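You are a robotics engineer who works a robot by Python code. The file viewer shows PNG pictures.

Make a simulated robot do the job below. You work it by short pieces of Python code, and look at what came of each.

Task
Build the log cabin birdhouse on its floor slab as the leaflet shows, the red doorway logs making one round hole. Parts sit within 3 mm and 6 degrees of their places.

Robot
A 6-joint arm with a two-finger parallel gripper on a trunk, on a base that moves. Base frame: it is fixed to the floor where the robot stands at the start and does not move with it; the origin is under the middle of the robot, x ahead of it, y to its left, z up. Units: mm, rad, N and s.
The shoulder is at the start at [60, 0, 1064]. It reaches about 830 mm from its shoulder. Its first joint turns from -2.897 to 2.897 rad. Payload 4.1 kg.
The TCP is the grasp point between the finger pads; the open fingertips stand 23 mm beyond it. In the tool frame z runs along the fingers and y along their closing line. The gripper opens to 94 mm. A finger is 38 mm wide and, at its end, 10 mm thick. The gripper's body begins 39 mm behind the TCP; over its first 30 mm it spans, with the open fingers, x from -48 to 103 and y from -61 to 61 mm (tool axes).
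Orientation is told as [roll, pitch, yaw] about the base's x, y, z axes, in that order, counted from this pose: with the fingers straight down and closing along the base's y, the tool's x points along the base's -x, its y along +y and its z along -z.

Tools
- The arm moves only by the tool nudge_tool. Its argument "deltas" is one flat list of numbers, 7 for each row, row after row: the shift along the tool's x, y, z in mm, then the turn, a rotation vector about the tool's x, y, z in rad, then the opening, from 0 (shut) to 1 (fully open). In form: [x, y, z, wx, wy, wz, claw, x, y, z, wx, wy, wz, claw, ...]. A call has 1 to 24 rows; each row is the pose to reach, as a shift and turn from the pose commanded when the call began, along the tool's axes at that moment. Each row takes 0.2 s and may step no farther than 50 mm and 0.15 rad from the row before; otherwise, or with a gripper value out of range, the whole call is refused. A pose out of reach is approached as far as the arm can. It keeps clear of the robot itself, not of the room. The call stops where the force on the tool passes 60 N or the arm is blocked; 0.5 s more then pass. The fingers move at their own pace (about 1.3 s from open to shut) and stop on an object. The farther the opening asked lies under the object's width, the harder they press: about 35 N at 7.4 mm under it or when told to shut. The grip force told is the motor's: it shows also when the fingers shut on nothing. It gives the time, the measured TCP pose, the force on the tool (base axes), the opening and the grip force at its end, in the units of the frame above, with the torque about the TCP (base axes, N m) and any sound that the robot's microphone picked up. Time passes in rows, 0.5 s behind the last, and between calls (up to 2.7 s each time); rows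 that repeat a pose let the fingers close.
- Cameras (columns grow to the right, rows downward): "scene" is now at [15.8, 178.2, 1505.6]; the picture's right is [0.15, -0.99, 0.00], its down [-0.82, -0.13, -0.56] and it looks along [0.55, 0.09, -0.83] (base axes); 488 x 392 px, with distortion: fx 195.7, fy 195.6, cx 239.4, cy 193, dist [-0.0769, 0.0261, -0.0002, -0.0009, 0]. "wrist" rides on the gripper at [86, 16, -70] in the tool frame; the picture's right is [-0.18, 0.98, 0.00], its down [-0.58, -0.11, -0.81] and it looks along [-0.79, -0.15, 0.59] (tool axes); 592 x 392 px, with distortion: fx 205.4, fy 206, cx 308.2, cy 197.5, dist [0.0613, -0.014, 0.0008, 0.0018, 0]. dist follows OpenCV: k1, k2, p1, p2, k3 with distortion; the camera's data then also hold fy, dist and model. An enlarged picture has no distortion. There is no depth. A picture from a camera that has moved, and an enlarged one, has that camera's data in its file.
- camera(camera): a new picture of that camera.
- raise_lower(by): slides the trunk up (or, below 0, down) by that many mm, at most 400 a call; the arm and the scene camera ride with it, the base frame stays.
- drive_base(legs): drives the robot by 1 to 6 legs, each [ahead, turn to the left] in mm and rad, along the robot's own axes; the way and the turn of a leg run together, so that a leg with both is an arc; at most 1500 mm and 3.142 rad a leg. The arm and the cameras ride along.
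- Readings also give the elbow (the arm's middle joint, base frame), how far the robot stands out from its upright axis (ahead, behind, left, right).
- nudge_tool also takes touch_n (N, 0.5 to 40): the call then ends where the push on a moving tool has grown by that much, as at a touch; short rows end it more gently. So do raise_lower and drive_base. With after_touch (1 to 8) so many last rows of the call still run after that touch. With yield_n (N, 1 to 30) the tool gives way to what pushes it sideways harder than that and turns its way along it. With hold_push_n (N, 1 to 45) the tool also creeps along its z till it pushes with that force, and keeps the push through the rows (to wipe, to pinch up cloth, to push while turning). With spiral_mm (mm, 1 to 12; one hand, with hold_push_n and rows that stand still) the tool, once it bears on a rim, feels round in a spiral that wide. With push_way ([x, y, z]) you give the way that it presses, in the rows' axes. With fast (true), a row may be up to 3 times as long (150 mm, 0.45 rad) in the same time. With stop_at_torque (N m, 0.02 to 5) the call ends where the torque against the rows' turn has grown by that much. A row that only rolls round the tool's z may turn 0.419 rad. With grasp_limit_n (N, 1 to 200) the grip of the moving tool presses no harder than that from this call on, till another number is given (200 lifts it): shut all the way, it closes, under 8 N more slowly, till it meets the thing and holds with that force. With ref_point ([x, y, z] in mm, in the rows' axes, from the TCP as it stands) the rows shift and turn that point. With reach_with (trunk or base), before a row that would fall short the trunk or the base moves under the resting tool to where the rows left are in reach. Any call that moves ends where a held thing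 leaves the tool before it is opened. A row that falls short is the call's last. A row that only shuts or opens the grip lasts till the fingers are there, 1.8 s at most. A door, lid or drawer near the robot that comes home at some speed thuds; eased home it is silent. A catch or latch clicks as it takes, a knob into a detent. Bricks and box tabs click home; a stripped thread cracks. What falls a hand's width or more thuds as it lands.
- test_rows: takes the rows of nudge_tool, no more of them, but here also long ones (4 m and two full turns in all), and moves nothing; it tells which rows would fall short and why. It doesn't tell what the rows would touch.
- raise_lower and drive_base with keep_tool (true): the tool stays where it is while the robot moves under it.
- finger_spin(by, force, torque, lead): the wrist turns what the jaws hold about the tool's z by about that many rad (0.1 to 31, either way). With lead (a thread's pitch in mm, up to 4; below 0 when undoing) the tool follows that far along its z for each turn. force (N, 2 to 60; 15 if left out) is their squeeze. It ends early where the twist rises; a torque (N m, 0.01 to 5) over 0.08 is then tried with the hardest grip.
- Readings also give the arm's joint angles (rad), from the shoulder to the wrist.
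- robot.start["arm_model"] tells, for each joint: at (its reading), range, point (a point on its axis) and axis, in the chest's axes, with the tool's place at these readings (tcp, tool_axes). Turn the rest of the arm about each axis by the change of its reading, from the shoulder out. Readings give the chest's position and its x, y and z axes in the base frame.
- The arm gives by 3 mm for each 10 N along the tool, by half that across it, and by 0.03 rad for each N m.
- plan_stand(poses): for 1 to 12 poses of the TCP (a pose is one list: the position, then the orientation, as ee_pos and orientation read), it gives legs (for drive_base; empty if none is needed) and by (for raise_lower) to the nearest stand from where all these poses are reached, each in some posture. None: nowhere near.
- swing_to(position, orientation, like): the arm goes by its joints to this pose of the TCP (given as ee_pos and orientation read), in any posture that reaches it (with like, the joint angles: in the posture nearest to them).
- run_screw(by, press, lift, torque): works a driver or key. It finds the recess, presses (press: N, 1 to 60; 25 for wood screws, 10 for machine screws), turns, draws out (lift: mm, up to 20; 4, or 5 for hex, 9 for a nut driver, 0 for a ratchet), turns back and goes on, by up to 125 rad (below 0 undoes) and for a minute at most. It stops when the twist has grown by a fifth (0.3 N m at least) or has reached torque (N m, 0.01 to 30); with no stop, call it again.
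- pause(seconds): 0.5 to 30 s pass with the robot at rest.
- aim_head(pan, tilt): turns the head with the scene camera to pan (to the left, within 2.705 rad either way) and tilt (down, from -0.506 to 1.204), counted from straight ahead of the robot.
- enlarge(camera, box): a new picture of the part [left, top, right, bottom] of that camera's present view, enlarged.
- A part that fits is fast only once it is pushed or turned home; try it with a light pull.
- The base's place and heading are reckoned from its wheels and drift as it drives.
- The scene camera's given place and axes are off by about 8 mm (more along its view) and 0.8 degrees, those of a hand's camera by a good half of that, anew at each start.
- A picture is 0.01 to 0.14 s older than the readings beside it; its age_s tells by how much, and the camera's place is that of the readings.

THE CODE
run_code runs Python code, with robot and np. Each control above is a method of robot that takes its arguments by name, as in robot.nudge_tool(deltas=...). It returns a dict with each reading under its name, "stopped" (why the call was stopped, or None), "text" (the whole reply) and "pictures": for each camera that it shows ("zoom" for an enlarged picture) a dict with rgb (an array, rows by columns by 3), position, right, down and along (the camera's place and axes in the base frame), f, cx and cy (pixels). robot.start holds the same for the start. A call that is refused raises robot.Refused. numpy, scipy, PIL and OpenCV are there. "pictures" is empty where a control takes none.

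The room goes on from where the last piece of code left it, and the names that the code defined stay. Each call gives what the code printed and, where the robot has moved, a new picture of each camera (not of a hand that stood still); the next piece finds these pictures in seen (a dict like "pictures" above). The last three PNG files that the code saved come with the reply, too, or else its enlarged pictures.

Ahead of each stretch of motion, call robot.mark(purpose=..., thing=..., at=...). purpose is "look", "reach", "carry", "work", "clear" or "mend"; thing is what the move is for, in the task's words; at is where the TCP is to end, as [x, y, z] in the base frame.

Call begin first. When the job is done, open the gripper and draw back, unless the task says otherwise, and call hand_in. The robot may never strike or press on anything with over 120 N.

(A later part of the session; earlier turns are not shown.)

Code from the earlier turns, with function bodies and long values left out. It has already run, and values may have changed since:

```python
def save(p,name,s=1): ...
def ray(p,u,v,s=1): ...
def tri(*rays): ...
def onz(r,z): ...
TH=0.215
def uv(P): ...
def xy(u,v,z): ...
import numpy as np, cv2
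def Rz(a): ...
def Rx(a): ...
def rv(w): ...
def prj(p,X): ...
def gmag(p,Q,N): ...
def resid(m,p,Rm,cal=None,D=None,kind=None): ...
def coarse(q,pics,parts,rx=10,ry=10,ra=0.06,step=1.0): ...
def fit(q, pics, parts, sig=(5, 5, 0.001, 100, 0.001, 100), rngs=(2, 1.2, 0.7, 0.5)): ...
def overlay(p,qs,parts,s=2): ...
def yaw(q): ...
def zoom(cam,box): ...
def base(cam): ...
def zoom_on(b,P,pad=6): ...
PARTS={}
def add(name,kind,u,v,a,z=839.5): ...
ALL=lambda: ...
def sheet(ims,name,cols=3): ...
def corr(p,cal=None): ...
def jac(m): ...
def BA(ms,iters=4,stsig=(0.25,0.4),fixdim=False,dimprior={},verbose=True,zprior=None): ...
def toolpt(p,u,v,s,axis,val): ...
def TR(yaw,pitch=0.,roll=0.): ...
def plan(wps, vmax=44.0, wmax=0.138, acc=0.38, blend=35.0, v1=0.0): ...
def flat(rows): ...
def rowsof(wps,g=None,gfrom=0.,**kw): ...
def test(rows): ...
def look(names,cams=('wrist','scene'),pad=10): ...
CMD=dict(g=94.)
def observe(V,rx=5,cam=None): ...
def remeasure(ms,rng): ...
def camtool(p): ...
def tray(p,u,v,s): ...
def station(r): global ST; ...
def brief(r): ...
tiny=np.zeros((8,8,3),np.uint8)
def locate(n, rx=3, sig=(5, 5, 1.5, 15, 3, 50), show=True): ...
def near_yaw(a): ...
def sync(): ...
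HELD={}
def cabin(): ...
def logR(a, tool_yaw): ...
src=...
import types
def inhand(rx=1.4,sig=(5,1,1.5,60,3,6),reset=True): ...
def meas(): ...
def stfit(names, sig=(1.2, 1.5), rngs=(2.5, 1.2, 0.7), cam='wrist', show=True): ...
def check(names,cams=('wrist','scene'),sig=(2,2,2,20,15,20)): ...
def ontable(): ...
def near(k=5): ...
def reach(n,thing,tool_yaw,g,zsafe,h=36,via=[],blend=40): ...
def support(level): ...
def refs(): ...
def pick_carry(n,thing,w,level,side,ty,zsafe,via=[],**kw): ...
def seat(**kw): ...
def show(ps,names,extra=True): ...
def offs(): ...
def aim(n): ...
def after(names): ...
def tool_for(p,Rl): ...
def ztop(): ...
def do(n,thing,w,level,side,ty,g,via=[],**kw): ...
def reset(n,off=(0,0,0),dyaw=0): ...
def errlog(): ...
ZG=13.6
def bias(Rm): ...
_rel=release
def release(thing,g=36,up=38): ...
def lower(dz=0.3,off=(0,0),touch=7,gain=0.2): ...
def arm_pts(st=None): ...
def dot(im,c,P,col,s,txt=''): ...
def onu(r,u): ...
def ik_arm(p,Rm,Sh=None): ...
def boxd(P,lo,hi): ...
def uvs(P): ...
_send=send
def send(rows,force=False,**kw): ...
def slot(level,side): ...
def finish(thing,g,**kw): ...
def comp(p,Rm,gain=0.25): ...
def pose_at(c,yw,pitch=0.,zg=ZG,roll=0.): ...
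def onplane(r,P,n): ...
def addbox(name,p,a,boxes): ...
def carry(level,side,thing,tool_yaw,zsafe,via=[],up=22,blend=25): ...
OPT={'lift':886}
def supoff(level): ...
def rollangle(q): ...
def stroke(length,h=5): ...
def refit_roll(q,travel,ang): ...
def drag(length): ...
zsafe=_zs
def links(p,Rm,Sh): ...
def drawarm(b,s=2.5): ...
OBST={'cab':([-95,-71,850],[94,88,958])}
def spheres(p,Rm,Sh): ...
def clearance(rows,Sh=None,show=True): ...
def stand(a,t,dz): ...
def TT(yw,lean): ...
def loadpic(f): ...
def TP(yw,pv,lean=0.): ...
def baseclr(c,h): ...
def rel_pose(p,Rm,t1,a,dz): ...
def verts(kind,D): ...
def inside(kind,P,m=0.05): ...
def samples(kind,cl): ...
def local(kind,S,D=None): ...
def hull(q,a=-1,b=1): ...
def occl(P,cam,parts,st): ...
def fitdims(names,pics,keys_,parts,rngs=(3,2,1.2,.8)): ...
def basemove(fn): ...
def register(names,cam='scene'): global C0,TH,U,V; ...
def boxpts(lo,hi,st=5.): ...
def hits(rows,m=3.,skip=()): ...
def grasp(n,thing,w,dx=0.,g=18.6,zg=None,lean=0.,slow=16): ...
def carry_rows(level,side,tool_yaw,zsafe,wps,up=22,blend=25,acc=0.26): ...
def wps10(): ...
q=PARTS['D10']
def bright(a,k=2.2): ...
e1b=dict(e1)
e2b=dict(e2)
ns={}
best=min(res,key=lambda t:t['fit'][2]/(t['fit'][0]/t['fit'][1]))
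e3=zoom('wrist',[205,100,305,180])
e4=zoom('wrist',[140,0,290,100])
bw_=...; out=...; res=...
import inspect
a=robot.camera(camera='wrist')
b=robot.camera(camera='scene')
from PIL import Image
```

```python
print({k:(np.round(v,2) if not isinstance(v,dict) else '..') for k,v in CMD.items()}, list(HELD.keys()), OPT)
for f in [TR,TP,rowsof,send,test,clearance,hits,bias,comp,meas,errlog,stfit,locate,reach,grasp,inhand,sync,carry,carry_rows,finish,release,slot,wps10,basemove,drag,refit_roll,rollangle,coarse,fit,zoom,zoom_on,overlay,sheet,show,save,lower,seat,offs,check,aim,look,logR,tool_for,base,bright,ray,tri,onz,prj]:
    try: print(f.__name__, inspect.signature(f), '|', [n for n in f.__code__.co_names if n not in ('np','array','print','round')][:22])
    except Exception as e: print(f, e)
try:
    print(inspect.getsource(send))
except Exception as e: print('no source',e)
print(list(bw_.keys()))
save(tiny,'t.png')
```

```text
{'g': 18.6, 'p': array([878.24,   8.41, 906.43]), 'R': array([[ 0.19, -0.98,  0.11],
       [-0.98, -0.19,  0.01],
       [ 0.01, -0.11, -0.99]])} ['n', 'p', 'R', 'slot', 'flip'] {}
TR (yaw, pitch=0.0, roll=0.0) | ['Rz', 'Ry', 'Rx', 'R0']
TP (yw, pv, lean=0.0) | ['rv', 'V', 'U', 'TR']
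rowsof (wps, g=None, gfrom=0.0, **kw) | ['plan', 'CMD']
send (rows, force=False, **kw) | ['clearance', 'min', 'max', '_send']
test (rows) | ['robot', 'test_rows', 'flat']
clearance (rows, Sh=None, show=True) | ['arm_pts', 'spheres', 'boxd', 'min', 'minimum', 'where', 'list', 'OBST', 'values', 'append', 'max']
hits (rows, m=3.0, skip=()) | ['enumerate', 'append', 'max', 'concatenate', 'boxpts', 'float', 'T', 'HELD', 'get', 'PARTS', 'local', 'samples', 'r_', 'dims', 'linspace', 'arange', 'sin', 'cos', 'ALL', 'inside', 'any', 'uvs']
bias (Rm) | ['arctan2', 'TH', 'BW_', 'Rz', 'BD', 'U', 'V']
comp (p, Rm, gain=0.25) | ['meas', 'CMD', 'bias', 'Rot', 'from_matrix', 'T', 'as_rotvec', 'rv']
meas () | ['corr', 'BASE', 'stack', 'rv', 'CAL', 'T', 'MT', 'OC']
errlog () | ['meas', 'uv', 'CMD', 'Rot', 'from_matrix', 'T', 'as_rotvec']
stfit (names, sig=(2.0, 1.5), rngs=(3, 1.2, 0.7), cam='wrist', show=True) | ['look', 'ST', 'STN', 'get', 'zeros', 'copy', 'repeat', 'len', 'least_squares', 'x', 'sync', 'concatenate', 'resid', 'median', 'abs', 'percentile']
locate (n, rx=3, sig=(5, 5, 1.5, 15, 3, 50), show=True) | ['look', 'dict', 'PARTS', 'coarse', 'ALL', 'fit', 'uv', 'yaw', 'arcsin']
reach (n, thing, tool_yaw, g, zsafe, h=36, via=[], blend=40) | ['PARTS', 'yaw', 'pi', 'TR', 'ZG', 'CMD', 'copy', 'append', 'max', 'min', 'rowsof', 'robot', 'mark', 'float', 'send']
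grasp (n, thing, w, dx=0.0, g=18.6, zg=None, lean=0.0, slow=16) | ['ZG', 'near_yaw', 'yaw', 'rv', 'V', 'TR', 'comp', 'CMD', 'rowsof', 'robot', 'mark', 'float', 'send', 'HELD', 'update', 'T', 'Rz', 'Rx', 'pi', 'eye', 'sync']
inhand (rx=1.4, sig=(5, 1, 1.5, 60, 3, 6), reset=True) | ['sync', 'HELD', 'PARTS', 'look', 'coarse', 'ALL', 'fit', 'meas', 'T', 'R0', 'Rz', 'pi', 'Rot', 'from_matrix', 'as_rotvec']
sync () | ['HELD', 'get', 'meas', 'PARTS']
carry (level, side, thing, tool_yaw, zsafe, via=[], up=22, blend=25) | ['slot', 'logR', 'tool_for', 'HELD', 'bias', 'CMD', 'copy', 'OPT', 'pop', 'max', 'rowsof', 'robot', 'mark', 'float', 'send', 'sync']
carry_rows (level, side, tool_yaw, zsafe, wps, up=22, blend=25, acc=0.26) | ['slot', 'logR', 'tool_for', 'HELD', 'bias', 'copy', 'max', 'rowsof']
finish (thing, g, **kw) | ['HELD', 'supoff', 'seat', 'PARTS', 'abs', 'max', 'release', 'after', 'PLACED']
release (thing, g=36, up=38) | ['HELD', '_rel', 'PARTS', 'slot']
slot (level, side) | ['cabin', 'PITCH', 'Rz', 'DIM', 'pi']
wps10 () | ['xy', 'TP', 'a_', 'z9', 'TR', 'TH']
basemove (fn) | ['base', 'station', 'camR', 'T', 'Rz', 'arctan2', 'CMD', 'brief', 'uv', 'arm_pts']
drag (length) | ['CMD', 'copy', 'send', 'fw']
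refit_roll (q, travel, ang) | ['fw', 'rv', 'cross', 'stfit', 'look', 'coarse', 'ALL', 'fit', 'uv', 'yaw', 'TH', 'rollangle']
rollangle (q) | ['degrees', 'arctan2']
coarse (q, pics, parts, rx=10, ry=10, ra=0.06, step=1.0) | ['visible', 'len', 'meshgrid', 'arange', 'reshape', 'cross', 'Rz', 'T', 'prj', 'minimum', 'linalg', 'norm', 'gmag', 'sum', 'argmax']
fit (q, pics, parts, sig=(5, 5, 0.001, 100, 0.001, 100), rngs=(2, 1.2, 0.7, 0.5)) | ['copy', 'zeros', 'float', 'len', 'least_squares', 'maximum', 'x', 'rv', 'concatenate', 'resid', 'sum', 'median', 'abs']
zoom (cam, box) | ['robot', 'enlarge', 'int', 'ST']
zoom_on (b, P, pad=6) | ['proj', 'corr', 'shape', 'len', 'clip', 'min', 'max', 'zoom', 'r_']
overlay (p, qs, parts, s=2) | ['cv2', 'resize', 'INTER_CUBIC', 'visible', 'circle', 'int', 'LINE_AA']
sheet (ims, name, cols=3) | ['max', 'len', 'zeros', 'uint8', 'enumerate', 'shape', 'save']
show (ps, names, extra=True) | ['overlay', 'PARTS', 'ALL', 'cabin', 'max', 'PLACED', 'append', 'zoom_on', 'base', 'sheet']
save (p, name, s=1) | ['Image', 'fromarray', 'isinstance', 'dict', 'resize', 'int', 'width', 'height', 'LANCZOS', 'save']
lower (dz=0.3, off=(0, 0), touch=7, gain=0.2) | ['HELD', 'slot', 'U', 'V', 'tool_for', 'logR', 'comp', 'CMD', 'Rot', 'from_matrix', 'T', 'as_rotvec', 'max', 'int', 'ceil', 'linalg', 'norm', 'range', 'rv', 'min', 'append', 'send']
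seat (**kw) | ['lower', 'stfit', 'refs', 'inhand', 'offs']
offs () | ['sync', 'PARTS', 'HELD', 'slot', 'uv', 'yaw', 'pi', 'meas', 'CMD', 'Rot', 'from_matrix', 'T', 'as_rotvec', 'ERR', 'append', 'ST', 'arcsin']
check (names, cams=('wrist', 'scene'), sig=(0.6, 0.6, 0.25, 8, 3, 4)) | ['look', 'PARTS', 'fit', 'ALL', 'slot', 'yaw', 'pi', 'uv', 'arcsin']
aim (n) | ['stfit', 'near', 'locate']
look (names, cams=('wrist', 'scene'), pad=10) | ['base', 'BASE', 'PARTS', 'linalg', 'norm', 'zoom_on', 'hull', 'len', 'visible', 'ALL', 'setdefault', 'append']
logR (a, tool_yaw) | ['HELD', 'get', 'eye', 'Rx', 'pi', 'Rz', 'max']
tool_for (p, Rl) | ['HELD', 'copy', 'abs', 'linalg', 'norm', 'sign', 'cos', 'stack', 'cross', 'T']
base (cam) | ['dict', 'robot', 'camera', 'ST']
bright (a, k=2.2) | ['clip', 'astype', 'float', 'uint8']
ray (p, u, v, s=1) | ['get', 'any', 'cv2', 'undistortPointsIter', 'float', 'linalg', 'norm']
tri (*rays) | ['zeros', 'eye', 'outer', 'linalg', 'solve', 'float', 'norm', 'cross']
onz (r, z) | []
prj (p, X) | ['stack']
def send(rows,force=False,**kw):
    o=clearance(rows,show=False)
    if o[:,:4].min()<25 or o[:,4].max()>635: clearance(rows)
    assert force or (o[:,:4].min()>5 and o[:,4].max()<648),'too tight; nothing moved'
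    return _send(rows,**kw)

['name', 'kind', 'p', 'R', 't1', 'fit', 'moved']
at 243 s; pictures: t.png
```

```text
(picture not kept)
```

```python
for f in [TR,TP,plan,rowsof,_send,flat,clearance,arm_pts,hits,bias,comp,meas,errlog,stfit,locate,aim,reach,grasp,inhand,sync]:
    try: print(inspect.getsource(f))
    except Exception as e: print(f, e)
save(tiny,'t.png')
```

```text
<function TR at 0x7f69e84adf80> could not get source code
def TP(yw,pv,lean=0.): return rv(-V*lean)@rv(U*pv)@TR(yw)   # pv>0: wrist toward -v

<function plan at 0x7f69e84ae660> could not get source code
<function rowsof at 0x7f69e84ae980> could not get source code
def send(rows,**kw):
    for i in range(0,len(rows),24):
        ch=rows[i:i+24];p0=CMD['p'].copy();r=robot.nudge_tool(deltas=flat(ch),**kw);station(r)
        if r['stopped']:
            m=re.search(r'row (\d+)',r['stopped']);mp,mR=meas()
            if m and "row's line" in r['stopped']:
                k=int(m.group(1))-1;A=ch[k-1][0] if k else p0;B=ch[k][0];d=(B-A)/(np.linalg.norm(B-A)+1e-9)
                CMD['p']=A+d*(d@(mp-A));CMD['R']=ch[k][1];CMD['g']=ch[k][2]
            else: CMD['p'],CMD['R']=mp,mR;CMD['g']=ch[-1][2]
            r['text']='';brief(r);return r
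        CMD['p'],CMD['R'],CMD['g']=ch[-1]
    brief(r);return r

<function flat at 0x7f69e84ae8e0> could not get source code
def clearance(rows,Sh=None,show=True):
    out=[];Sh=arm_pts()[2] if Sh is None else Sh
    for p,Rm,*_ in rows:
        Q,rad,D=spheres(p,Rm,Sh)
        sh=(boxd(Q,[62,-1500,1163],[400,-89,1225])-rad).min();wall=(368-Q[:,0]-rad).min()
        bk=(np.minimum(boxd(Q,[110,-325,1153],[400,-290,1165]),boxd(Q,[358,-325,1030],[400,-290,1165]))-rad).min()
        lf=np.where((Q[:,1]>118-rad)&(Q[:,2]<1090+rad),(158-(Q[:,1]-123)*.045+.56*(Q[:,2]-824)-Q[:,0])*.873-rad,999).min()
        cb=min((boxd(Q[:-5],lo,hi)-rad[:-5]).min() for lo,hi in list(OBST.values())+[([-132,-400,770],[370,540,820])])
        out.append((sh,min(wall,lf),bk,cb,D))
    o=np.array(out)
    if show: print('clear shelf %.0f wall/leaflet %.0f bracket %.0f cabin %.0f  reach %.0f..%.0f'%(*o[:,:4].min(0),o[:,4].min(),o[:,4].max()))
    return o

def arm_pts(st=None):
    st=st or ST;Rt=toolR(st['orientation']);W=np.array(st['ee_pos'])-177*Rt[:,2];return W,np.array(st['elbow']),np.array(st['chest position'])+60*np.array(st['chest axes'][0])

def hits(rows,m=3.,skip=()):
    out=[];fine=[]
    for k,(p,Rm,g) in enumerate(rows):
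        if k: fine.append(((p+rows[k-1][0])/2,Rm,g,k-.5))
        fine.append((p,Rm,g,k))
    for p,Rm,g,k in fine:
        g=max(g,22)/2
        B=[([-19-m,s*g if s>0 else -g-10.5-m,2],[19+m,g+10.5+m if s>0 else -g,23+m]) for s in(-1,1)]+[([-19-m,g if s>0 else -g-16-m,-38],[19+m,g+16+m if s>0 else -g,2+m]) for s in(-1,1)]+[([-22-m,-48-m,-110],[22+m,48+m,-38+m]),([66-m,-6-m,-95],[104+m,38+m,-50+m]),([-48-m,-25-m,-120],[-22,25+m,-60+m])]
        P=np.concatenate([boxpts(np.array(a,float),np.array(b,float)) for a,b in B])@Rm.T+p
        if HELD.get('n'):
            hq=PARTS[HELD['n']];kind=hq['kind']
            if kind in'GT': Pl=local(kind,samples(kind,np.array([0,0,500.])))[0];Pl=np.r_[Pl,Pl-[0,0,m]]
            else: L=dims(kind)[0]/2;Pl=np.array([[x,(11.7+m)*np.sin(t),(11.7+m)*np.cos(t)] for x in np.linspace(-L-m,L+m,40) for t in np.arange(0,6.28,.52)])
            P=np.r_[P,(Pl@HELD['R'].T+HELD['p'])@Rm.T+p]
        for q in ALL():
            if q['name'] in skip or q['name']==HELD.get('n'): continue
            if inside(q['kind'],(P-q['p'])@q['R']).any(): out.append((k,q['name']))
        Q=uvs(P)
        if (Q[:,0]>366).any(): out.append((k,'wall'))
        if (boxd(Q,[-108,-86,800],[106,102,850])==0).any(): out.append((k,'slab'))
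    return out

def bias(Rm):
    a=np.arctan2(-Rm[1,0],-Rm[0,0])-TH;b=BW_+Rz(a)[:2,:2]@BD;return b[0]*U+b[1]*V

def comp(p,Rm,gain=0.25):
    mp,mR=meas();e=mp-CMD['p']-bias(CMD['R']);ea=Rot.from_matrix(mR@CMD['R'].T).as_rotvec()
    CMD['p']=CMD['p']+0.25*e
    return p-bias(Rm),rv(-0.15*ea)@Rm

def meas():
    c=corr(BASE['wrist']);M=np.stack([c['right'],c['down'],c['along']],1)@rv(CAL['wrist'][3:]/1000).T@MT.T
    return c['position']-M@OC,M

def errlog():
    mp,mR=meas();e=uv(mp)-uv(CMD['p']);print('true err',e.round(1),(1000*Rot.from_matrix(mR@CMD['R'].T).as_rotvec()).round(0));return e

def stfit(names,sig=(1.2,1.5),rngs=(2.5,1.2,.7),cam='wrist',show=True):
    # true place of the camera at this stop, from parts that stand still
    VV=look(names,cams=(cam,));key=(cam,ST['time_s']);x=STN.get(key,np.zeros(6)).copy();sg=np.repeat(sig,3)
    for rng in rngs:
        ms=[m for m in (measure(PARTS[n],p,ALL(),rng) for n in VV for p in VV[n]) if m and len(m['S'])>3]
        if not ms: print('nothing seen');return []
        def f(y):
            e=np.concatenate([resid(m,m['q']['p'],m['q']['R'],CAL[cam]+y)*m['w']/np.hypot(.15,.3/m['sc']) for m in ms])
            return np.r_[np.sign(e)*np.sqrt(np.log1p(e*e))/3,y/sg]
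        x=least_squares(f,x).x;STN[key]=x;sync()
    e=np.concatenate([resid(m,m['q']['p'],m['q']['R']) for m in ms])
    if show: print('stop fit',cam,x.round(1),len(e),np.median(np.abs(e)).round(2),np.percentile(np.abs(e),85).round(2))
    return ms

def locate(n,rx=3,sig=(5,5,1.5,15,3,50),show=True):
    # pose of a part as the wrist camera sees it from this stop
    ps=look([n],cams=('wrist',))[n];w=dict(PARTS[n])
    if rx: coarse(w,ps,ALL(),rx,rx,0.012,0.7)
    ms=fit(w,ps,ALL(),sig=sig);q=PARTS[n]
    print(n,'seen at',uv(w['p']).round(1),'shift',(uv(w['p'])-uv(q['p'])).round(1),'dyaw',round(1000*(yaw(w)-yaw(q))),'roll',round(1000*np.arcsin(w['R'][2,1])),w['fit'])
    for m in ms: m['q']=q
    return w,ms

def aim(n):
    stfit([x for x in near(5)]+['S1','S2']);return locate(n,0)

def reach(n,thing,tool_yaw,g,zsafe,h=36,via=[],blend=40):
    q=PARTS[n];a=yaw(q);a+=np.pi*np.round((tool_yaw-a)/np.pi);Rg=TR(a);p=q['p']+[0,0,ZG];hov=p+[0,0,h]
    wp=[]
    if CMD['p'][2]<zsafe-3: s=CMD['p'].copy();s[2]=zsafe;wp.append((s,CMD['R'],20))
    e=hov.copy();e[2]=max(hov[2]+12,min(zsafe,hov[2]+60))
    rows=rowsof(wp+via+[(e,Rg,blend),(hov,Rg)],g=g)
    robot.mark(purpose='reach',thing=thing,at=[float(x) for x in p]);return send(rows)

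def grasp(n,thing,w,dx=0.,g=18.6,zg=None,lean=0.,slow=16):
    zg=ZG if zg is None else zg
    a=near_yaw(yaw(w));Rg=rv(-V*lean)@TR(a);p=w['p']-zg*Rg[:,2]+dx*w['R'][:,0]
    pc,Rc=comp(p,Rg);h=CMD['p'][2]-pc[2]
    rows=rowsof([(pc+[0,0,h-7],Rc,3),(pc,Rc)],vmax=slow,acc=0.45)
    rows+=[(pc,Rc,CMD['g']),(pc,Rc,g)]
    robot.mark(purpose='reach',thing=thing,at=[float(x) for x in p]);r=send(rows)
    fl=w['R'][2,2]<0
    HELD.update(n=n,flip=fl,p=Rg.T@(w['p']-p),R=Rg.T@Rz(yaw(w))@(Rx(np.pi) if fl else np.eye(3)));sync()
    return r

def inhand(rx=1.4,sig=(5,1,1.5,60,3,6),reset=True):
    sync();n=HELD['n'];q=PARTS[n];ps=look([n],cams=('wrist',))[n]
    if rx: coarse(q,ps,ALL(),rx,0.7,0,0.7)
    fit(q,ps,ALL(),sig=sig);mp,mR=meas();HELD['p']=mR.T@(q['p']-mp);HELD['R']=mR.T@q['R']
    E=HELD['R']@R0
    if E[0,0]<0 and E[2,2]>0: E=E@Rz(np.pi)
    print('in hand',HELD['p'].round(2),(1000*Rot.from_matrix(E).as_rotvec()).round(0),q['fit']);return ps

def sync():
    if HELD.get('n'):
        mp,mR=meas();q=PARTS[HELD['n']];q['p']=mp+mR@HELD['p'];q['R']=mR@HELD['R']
at 243 s; pictures: t.png
```

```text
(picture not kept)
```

```python
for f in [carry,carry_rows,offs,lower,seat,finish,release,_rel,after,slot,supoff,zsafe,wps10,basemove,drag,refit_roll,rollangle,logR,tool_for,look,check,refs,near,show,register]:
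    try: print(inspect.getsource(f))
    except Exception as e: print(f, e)
print(ZG, {k:(np.round(v[0]),np.round(v[1])) for k,v in OBST.items()})
save(tiny,'t.png')
```

```text
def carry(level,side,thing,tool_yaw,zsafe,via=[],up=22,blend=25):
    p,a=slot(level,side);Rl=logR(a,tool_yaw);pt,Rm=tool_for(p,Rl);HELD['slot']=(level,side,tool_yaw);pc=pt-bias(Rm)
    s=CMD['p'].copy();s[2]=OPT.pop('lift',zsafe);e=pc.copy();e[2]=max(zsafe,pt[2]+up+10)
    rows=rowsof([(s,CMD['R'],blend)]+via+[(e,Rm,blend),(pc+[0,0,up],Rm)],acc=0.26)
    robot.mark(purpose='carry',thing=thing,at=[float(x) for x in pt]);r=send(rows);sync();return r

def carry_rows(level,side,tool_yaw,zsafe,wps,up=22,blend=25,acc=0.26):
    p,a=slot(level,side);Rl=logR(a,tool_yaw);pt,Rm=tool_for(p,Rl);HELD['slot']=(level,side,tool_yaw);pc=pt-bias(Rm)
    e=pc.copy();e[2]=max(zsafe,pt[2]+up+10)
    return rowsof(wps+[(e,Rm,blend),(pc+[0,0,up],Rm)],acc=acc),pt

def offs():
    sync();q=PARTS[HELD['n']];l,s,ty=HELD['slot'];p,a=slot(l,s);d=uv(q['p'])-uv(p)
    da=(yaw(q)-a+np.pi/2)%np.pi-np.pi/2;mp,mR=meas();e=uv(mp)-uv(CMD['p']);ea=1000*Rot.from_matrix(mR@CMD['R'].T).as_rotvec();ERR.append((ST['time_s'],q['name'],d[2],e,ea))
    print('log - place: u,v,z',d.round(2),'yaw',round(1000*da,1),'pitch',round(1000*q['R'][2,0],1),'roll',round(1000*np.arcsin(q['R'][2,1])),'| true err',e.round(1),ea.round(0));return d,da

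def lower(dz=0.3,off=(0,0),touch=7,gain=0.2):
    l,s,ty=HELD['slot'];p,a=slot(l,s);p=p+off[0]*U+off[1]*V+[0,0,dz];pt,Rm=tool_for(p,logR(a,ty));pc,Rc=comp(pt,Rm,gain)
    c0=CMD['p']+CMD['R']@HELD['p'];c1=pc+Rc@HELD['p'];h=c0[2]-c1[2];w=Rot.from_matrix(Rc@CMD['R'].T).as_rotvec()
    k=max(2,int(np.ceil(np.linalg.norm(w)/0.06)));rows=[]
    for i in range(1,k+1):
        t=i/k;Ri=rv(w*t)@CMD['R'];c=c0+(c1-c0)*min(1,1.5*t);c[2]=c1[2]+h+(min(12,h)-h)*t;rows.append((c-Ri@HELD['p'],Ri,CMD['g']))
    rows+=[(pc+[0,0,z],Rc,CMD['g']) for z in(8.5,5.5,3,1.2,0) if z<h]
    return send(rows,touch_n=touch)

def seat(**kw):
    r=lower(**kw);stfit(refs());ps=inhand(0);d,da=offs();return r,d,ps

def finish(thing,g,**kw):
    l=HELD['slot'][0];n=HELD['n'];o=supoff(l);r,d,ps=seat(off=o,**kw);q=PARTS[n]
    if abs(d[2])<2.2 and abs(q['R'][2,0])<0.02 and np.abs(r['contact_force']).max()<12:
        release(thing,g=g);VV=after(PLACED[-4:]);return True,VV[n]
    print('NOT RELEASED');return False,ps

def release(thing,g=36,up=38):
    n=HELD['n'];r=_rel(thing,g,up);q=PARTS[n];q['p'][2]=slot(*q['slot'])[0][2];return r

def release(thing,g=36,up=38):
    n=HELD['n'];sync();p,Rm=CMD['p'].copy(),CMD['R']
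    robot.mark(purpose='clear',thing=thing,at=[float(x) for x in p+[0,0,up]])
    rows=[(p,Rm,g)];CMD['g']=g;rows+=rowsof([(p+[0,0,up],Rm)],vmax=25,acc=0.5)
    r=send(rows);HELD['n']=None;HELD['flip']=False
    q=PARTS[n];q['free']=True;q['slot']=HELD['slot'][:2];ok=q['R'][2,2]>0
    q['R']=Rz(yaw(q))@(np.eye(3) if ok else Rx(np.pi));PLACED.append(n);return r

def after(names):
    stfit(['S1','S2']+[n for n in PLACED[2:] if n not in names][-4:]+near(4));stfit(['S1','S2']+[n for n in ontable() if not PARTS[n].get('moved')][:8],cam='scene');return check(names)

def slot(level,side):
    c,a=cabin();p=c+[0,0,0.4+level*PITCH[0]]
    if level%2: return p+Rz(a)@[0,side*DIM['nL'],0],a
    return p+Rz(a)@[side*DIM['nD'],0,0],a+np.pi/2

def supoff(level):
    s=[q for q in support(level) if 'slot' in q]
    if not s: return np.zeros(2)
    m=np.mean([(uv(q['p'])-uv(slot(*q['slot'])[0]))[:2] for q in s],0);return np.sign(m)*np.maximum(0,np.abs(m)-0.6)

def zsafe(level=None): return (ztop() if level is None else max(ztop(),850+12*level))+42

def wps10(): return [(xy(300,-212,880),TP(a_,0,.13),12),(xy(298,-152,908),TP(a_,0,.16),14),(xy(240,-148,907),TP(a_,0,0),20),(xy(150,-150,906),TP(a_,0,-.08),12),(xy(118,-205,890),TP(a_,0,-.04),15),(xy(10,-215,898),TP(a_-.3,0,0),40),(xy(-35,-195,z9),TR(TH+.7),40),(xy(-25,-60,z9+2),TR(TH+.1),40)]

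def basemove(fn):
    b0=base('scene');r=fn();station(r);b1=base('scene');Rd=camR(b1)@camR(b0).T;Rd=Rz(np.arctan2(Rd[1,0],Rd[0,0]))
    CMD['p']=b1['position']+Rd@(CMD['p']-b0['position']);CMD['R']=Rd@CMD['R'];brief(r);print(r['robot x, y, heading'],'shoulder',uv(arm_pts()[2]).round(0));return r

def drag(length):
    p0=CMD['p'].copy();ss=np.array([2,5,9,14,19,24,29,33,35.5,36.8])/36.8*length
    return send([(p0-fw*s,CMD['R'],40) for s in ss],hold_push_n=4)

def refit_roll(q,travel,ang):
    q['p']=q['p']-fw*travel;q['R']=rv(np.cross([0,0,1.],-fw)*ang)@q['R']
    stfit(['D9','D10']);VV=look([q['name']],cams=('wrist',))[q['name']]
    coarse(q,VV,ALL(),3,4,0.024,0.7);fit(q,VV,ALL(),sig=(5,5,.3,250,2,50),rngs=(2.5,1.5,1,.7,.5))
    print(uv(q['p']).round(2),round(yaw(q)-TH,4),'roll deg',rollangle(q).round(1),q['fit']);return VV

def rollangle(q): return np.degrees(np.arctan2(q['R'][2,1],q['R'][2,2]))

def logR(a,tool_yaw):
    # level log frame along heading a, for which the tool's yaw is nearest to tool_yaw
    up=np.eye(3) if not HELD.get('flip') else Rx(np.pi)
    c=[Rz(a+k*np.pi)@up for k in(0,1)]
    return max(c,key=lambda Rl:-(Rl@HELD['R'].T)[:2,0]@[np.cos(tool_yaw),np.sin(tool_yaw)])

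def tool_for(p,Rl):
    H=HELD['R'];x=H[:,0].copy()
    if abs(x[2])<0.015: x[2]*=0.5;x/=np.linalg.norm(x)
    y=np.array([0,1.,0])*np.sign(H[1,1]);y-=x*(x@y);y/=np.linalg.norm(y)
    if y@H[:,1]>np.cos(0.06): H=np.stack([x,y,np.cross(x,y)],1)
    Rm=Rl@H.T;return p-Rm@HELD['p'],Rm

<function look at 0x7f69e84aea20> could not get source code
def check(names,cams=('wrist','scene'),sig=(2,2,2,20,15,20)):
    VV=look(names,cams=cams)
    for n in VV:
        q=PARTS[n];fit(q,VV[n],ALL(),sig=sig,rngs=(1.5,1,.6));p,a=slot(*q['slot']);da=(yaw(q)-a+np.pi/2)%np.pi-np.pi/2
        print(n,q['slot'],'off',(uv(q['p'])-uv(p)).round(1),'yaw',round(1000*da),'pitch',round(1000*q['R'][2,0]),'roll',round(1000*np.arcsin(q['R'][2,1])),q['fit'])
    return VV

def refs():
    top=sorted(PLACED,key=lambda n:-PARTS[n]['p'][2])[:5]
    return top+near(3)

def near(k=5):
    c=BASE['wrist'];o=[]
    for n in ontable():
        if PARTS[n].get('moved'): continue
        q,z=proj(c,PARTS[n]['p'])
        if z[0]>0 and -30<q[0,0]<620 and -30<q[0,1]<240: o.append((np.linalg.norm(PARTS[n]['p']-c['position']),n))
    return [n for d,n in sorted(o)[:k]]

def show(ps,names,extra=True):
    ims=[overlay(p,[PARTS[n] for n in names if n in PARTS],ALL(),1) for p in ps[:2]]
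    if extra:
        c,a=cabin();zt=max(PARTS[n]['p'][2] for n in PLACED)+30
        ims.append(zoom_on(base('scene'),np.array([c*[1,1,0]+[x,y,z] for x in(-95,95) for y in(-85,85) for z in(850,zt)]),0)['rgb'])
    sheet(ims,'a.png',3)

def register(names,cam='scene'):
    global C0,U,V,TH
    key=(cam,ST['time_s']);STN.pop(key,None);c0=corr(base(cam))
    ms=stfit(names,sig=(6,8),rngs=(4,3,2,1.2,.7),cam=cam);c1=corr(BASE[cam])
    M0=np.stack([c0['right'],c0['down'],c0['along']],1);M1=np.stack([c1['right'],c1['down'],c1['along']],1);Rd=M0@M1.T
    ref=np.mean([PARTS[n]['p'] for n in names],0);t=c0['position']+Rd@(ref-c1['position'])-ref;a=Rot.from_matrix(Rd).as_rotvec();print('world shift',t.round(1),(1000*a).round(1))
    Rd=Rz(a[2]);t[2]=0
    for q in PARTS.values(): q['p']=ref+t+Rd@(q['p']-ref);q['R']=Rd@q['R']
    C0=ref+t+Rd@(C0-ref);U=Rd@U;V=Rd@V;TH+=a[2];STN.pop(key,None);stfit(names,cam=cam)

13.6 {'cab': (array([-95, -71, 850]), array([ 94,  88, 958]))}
at 243 s; pictures: t.png
```

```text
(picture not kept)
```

```python
q=PARTS['D10'];q['p']=bw_['p'].copy();q['p'][2]=831.8;q['R']=bw_['R'].copy()
print(uv(q['p']),yaw(q)-TH,rollangle(q));errlog()
LN=0.42;RL=11.65
def tippose(q,e,back=0.,lean=None):
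    lean=LN if lean is None else lean
    a=yaw(q)-np.pi/2;a+=np.pi*np.round((TH-a)/np.pi);f=np.array([np.cos(a),np.sin(a),0]);l=np.array([-f[1],f[0],0])
    Rm=rv(-l*lean)@TR(a);z=Rm[:,2];t=np.cos(lean)*f+np.sin(lean)*np.array([0,0,1.])
    c=q['p'].copy();c[2]=831.8
    return c-RL*z+e*t-(23+back)*z,Rm,f,t
p,Rm,f,t=tippose(q,-5,0);print('touch',uv(p),'far corner',uv(p+23*Rm[:,2]+19*t))
ph,_,_,_=tippose(q,-5,22);print('hover',uv(ph))
ty=yaw(q)-np.pi/2
rows=rowsof([(xy(288,-172,902),TP(TH+.6,0,.15),15),(xy(310,-188,897),TP(ty+.1,0,.36),10),(ph,Rm)],g=40,acc=.3)
print(len(rows));clearance(rows);print(hits(rows,3));print(test(rows))
print(hits([(p,Rm,40)],1,skip=('D10',)));clearance([(p,Rm,40)])
for s,e in((10,-5),(28.4,3),(46.8,6)):
    qq=dict(q);qq['p']=q['p']-s*f;pe=tippose(qq,e-(10 if s==10 else 18.4))[0];print(uv(pe).round(1),hits([(pe,Rm,40)],3,skip=('D10',)));clearance([(pe,Rm,40)])
save(tiny,'t.png')
```

```text
[ 351.101 -191.515  831.8  ] 1.5158548073102238 51.17731868513103
true err [-2.   0.8 -1.5] [ 6. -1.  3.]
touch [ 332.434 -190.489  861.4  ] far corner [ 359.121 -191.956  848.146]
hover [ 323.477 -189.996  881.488]
15
clear shelf 37 wall/leaflet 31 bracket 87 cabin 24  reach 603..624
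[]
every row is in reach
None
[]
clear shelf 61 wall/leaflet 22 bracket 97 cabin 30  reach 605..605
[ 313.3 -189.4  857.3] []
clear shelf 54 wall/leaflet 41 bracket 112 cabin 43  reach 585..585
[ 294.6 -188.4  857.2] []
clear shelf 51 wall/leaflet 60 bracket 117 cabin 54  reach 568..568
[ 279.  -187.5  858.4] []
clear shelf 48 wall/leaflet 76 bracket 116 cabin 64  reach 553..553
at 243 s; pictures: scene, wrist, t.png
```

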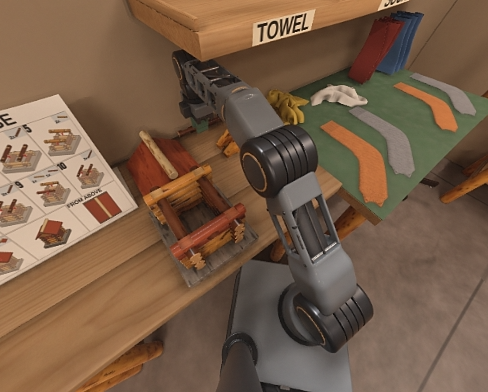

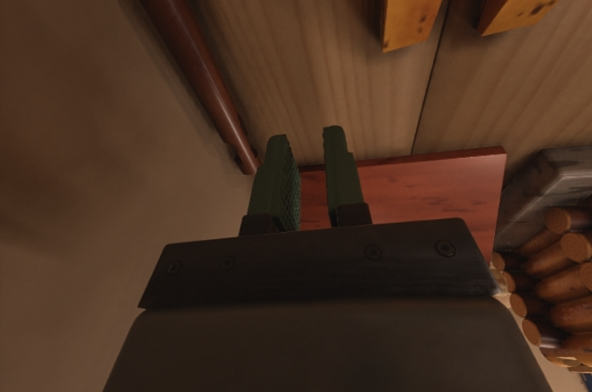

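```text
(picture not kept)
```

```python
robot.mark(purpose='mend',thing='dark log that rolled to the wall',at=[float(x) for x in p])
r=send(rows);errlog()
b=base('wrist');save(bright(b['rgb'],1.6),'a.png',2)
```

```text
clear shelf 37 wall/leaflet 31 bracket 87 cabin 24  reach 603..624
t 246.7 uvz [ 324.1 -189.7  879.4] rpy [ 0.009 -0.42   0.144] err [ 0.5  0.5 -2.1] [ 8.  2. -1.] raw-cam [-0.5 -0.6  1.2] F [0.7, -0.4, -0.6] grip 40.5 0.1 chest 844.4 stop None
  >> stops so far: 1
true err [ 0.6  0.3 -2.1] [ 8.  2. -1.]
at 247 s; pictures: scene, wrist, a.png
```

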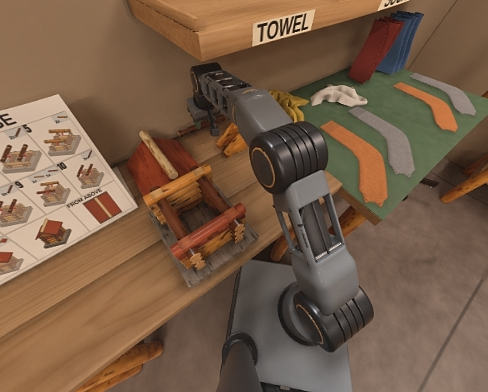

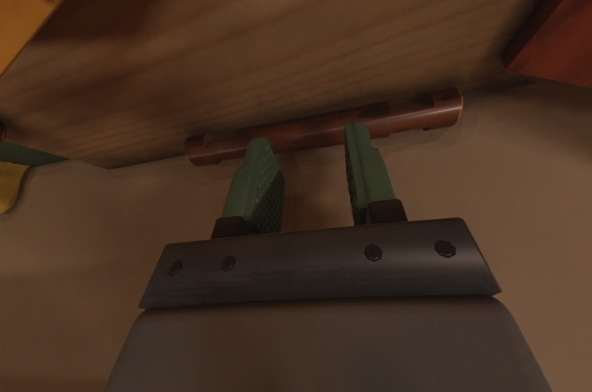

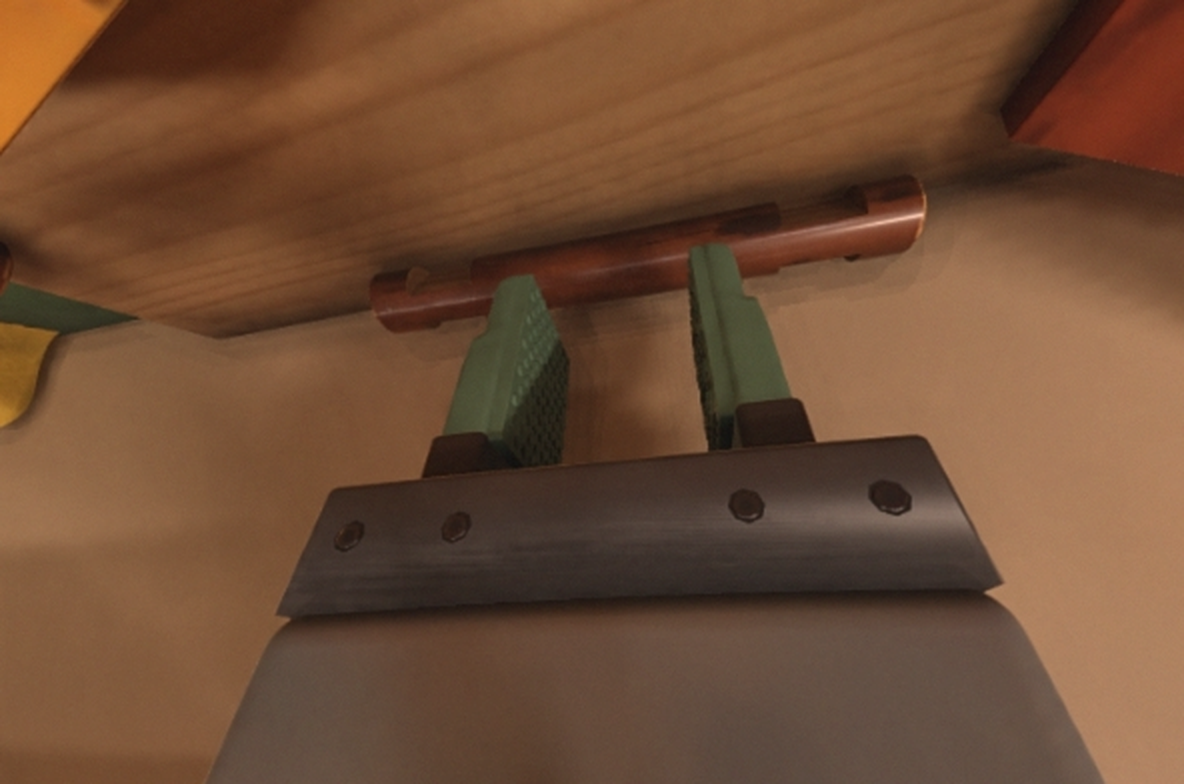

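```python
q=PARTS['D10']
VV=look(['D10'],cams=('wrist',))['D10']
w=dict(q);w['p']=w['p'].copy()
coarse(w,VV,ALL(),4,4,0.024,0.7);fit(w,VV,ALL(),sig=(5,5,1.5,250,6,50),rngs=(2.5,1.5,1,.7,.5))
print(uv(w['p']).round(2),round(yaw(w)-TH,4),'roll',rollangle(w).round(1),'pitch',w['R'][2,0],w['fit'],len(VV))
sheet([overlay(dict(p,rgb=bright(p['rgb'],1.6)),[w],ALL(),1) for p in VV[:3]],'a.png',2)
save(tiny,'t.png')
```

```text
[ 354.78 -191.84  831.07] 1.5097 roll 54.7 pitch -0.003396357245690928 (147, 200, 0.09) 2
at 247 s; pictures: a.png, t.png
```

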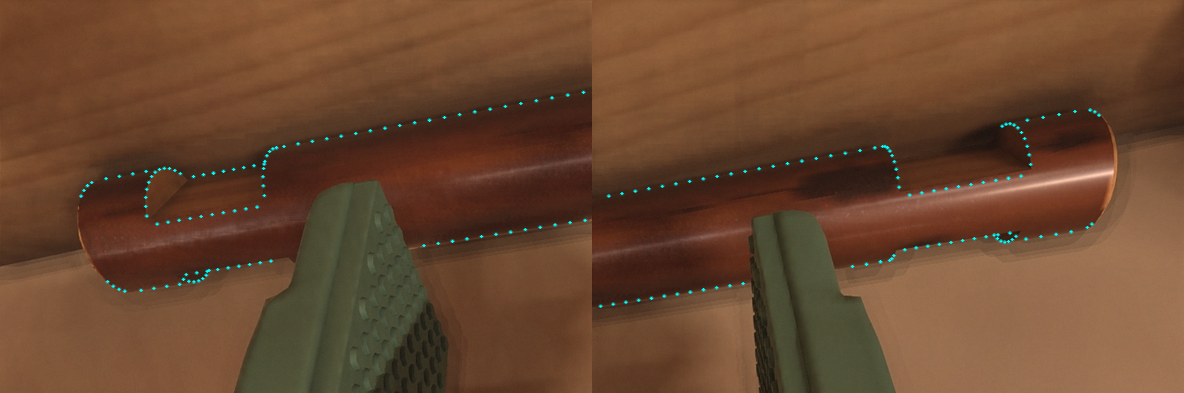

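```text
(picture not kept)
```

```python
q.update(p=w['p'].copy(),R=w['R'].copy())
def tiptouch(q,e):
    p,Rm,f,t=tippose(q,e);p=p+[0,0,q['p'][2]-831.8];z=Rm[:,2];mp,mR=meas();pc=p-(mp-CMD['p']);Rc=(CMD['R']@mR.T)@Rm
    h=(pc-CMD['p'])@z
    rows=[(pc-b*z,Rc,40) for b in (14,9,5.5,3,1.5,0.3,-0.9,-2,-3) if b<h-2]
    r=send(rows,touch_n=2);print('past nominal',((meas()[0]-p)@z).round(2),'along t',((meas()[0]-p)@t).round(2));return r,f,t
def tiproll(s,f,t):
    p0=CMD['p'].copy();ss=np.array([2,5,9,14,19,24,29,33,35.5,36.8])/36.8*s
    if s<13: ss=np.array([.08,.22,.42,.62,.8,.94,1])*s
    return send([(p0-(f+t)*x,CMD['R'],40) for x in ss],hold_push_n=4)
def refit10(travel,f):
    q['p']=q['p']-f*travel;q['R']=rv(np.cross([0,0,1.],-f)*travel/RL)@q['R']
    VV=look(['D10'],cams=('wrist',))['D10']
    coarse(q,VV,ALL(),3,5,0.024,0.7);fit(q,VV,ALL(),sig=(5,5,1.,250,5,50),rngs=(2.5,1.5,1,.7,.5))
    print(uv(q['p']).round(2),round(yaw(q)-TH,4),'roll deg',rollangle(q).round(1),q['fit'])
    sheet([overlay(dict(p,rgb=bright(p['rgb'],1.6)),[q],ALL(),1) for p in VV[:3]],'a.png',2);return VV
robot.mark(purpose='mend',thing='dark log that rolled to the wall',at=[float(x) for x in tippose(q,-14.5)[0]-11*tippose(q,0)[2]])
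r,f10,t10=tiptouch(q,-3.5)
print(r['stopped'],r['contact_force'])
if r['stopped'] and np.linalg.norm(r['contact_force'])<15:
    r=tiproll(11.2,f10,t10);VV=refit10(11.2,f10)
```

```text
clear shelf 52 wall/leaflet 16 bracket 94 cabin 28  reach 606..608
t 249.5 uvz [ 338.7 -190.3  860.4] rpy [ 0.001 -0.416  0.147] err [0.3 1.  0.2] [8. 6. 4.] raw-cam [-0.9 -3.1  1.1] F [0.1, -1.0, 0.8] grip 40.5 0.1 chest 844.4 stop stopped in row 9: the force on the tool changed by as much as was asked; the commanded pose now lies on the row's line, as far along as the tool got
  >> 
past nominal 1.29 along t 0.76
stopped in row 9: the force on the tool changed by as much as was asked; the commanded pose now lies on the row's line, as far along as the tool got [0.1, -1.0, 0.8]
clear shelf 54 wall/leaflet 18 bracket 95 cabin 29  reach 586..606
t 251.2 uvz [ 317.8 -191.2  855.4] rpy [ 0.003 -0.422  0.145] err [ 1.1 -1.1 -0.3] [11. -0.  2.] raw-cam [1.2 0.  0.7] F [-0.6, -1.1, 5.6] grip 40.5 0.0 chest 844.4 stop None
  >> stops so far: 1
[ 348.25 -192.1   831.61] 1.5155 roll deg 0.5 (153, 164, 0.13)
at 251 s; pictures: scene, wrist, a.png
```

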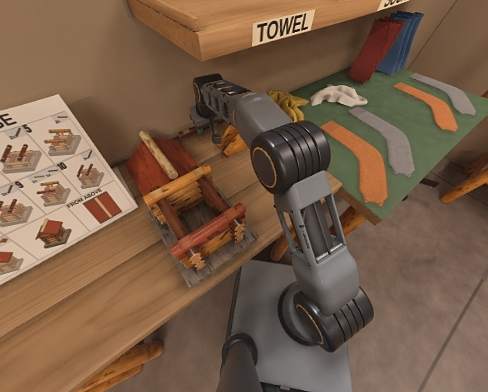

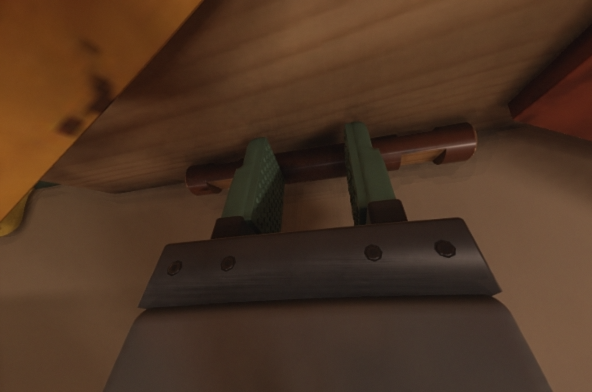

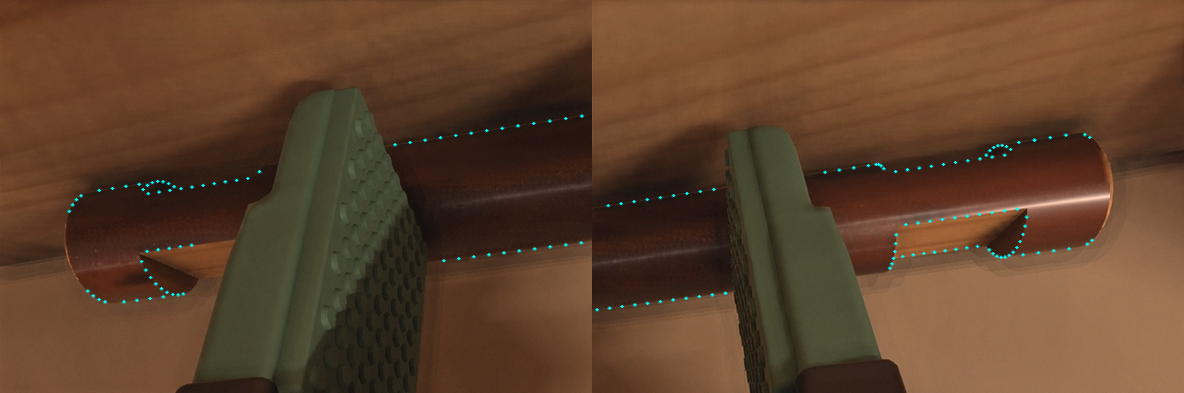

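```python
def tipshift(q,e):
    p,Rm,f,t=tippose(q,e,5.5);p=p+[0,0,q['p'][2]-831.8];z=Rm[:,2];mp,mR=meas();pc=p-(mp-CMD['p']);Rc=(CMD['R']@mR.T)@Rm
    p0=CMD['p'].copy();z0=CMD['R'][:,2];a=p0-7*z0
    rows=[(p0-1.2*z0,CMD['R'],40),(p0-3.5*z0,CMD['R'],40),(a+.1*(pc-a),CMD['R'],40),(a+.4*(pc-a),Rc,40),(a+.8*(pc-a),Rc,40),(pc,Rc,40)]
    return send(rows)
robot.mark(purpose='mend',thing='dark log that rolled to the wall',at=[float(x) for x in tippose(q,6-18.3)[0]-18.3*f10])
r=tipshift(q,6);VV=refit10(0,f10)
```

```text
clear shelf 51 wall/leaflet 18 bracket 94 cabin 29  reach 586..610
t 252.8 uvz [ 337.3 -191.5  869.3] rpy [-0.003 -0.42   0.15 ] err [ 1.1 -1.1 -1.7] [ 9. -0.  2.] raw-cam [0.3 0.4 0.7] F [0.4, -0.2, 0.7] grip 40.4 0.0 chest 844.4 stop None
  >> stops so far: 1
[ 348.25 -191.39  831.55] 1.519 roll deg 0.6 (189, 216, 0.08)
at 253 s; pictures: scene, wrist, a.png
```

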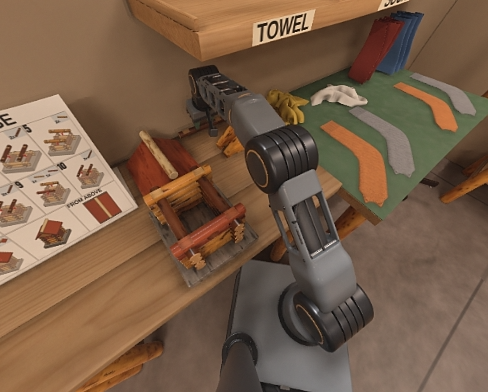

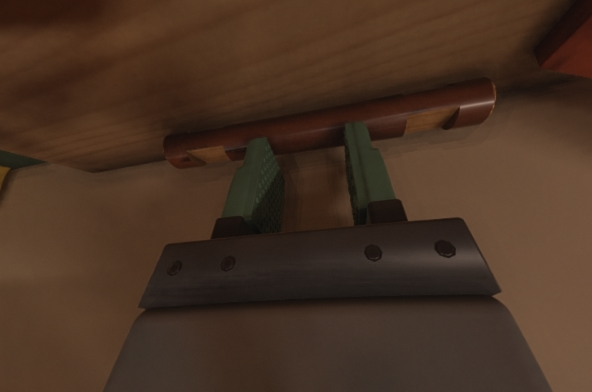

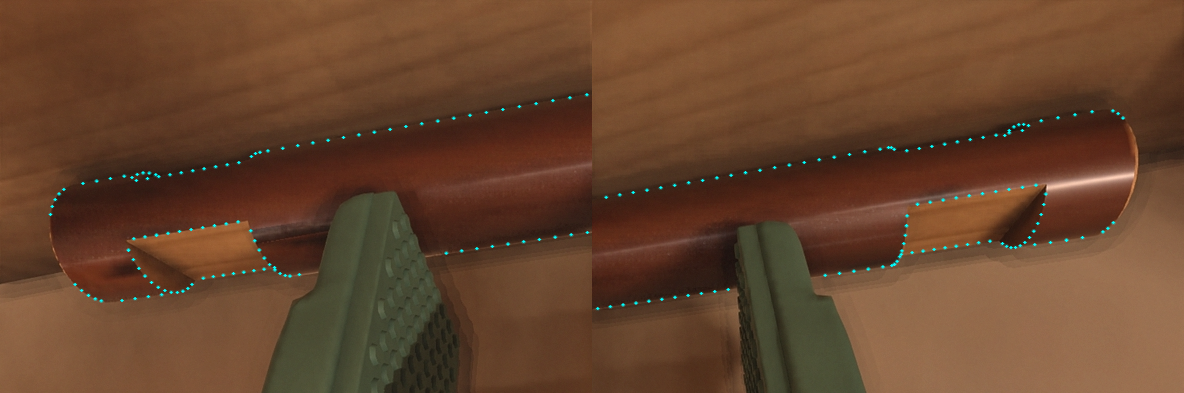

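```python
r,f10,t10=tiptouch(q,6)
print(r['stopped'],r['contact_force'])
if np.linalg.norm(r['contact_force'])<15 and r['stopped']:
    r=tiproll(18.4,f10,t10);VV=refit10(18.4,f10)
```

```text
clear shelf 59 wall/leaflet 14 bracket 93 cabin 27  reach 610..611
t 254.3 uvz [ 338.5 -189.9  864.5] rpy [-0.005 -0.421  0.149] err [-1.2 -0.5 -0.6] [ 5. -2. -3.] raw-cam [1.8 0.6 1.7] F [0.3, 0.3, 0.4] grip 40.4 0.1 chest 844.4 stop stopped in row 5: the force on the tool changed by as much as was asked; the commanded pose now lies on the row's line, as far along as the tool got
  >> 
past nominal 0.57 along t -1.52
stopped in row 5: the force on the tool changed by as much as was asked; the commanded pose now lies on the row's line, as far along as the tool got [0.3, 0.3, 0.4]
clear shelf 50 wall/leaflet 16 bracket 94 cabin 28  reach 575..609
t 256.6 uvz [ 306.9 -188.3  856.6] rpy [ 0.002 -0.421  0.154] err [ 2.3  0.1 -1. ] [11. -2.  5.] raw-cam [-0.7 -0.8  1. ] F [-0.3, -0.3, 4.6] grip 40.4 0.2 chest 844.4 stop None
  >> stops so far: 1
[ 333.14 -190.35  830.75] 1.524 roll deg -93.3 (146, 166, 0.02)
at 257 s; pictures: scene, wrist, a.png
```

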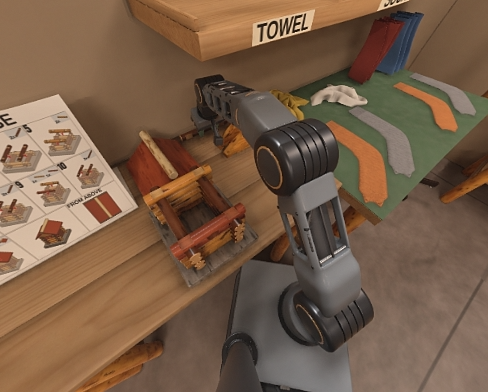

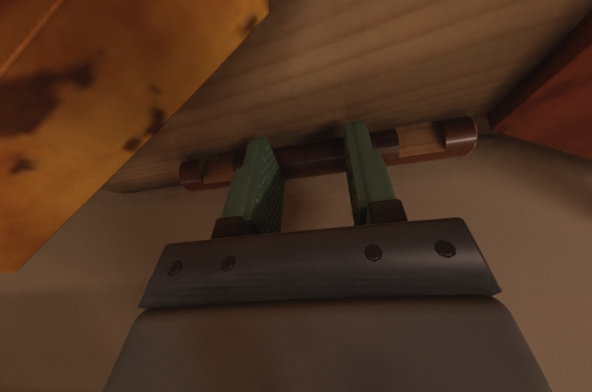

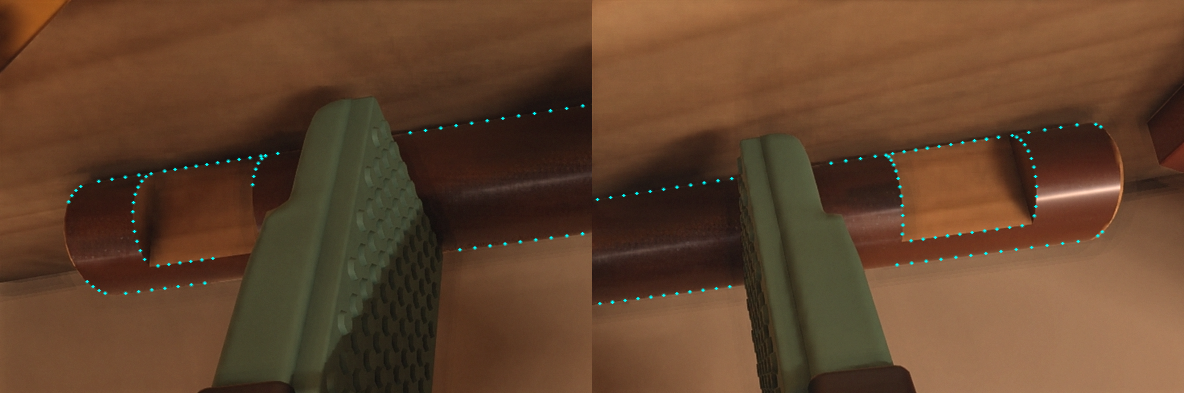

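```python
b=base('wrist');c=corr(b)
save(bright(b['rgb'],2.),'a.png',2)
for px in [(110,190),(140,193),(165,190),(490,134)]:
    try: print(px,uv(onz(ray(c,*px),820.1)).round(1))
    except Exception as e: print(e)
for ln in(.42,.36,.3):
    pp,Rm,f,t=tippose(q,6,0,ln);print(ln,uv(pp).round(1));clearance([(pp,Rm,40)])
    pe=pp-17.6*(f+t);print([ (m,hits([(pp,Rm,40),(pe,Rm,40)],m,skip=('D10',))) for m in(6,10,14)])
for uu in(315,319):
  for ln in(0,.06,.12):
    Rg=TP(yaw(q),0,ln);pp=xy(uu,-202,831.8)-13.6*Rg[:,2];print(uu,ln,end=' ');clearance([(pp,Rg,32)])
```

```text
(110, 190) [ 355.1 -392.2  820.1]
(140, 193) [ 374.3 -381.8  820.1]
(165, 190) [ 376.3 -354.1  820.1]
(490, 134) [367.  -67.3 820.1]
0.42 [ 324.5 -189.9  865.9]
clear shelf 53 wall/leaflet 30 bracket 102 cabin 38  reach 597..597
[(6, []), (10, [(0, 'wall')]), (14, [(0, 'wall'), (0.5, 'G1'), (1, 'G1'), (1, 'G2')])]
0.36 [ 326.6 -190.   866.3]
clear shelf 58 wall/leaflet 23 bracket 94 cabin 30  reach 609..609
[(6, []), (10, [(0, 'wall')]), (14, [(0, 'wall')])]
0.3 [ 328.6 -190.1  866.7]
clear shelf 64 wall/leaflet 15 bracket 85 cabin 23  reach 622..622
[(6, []), (10, [(0, 'wall')]), (14, [(0, 'wall')])]
315 0 clear shelf 104 wall/leaflet -1 bracket 50 cabin 15  reach 657..657
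315 0.06 clear shelf 104 wall/leaflet 4 bracket 57 cabin 16  reach 646..646
315 0.12 clear shelf 86 wall/leaflet 9 bracket 64 cabin 20  reach 635..635
319 0 clear shelf 104 wall/leaflet -5 bracket 48 cabin 15  reach 660..660
319 0.06 clear shelf 104 wall/leaflet 0 bracket 54 cabin 14  reach 649..649
319 0.12 clear shelf 92 wall/leaflet 5 bracket 61 cabin 19  reach 638..638
at 257 s; pictures: a.png
```

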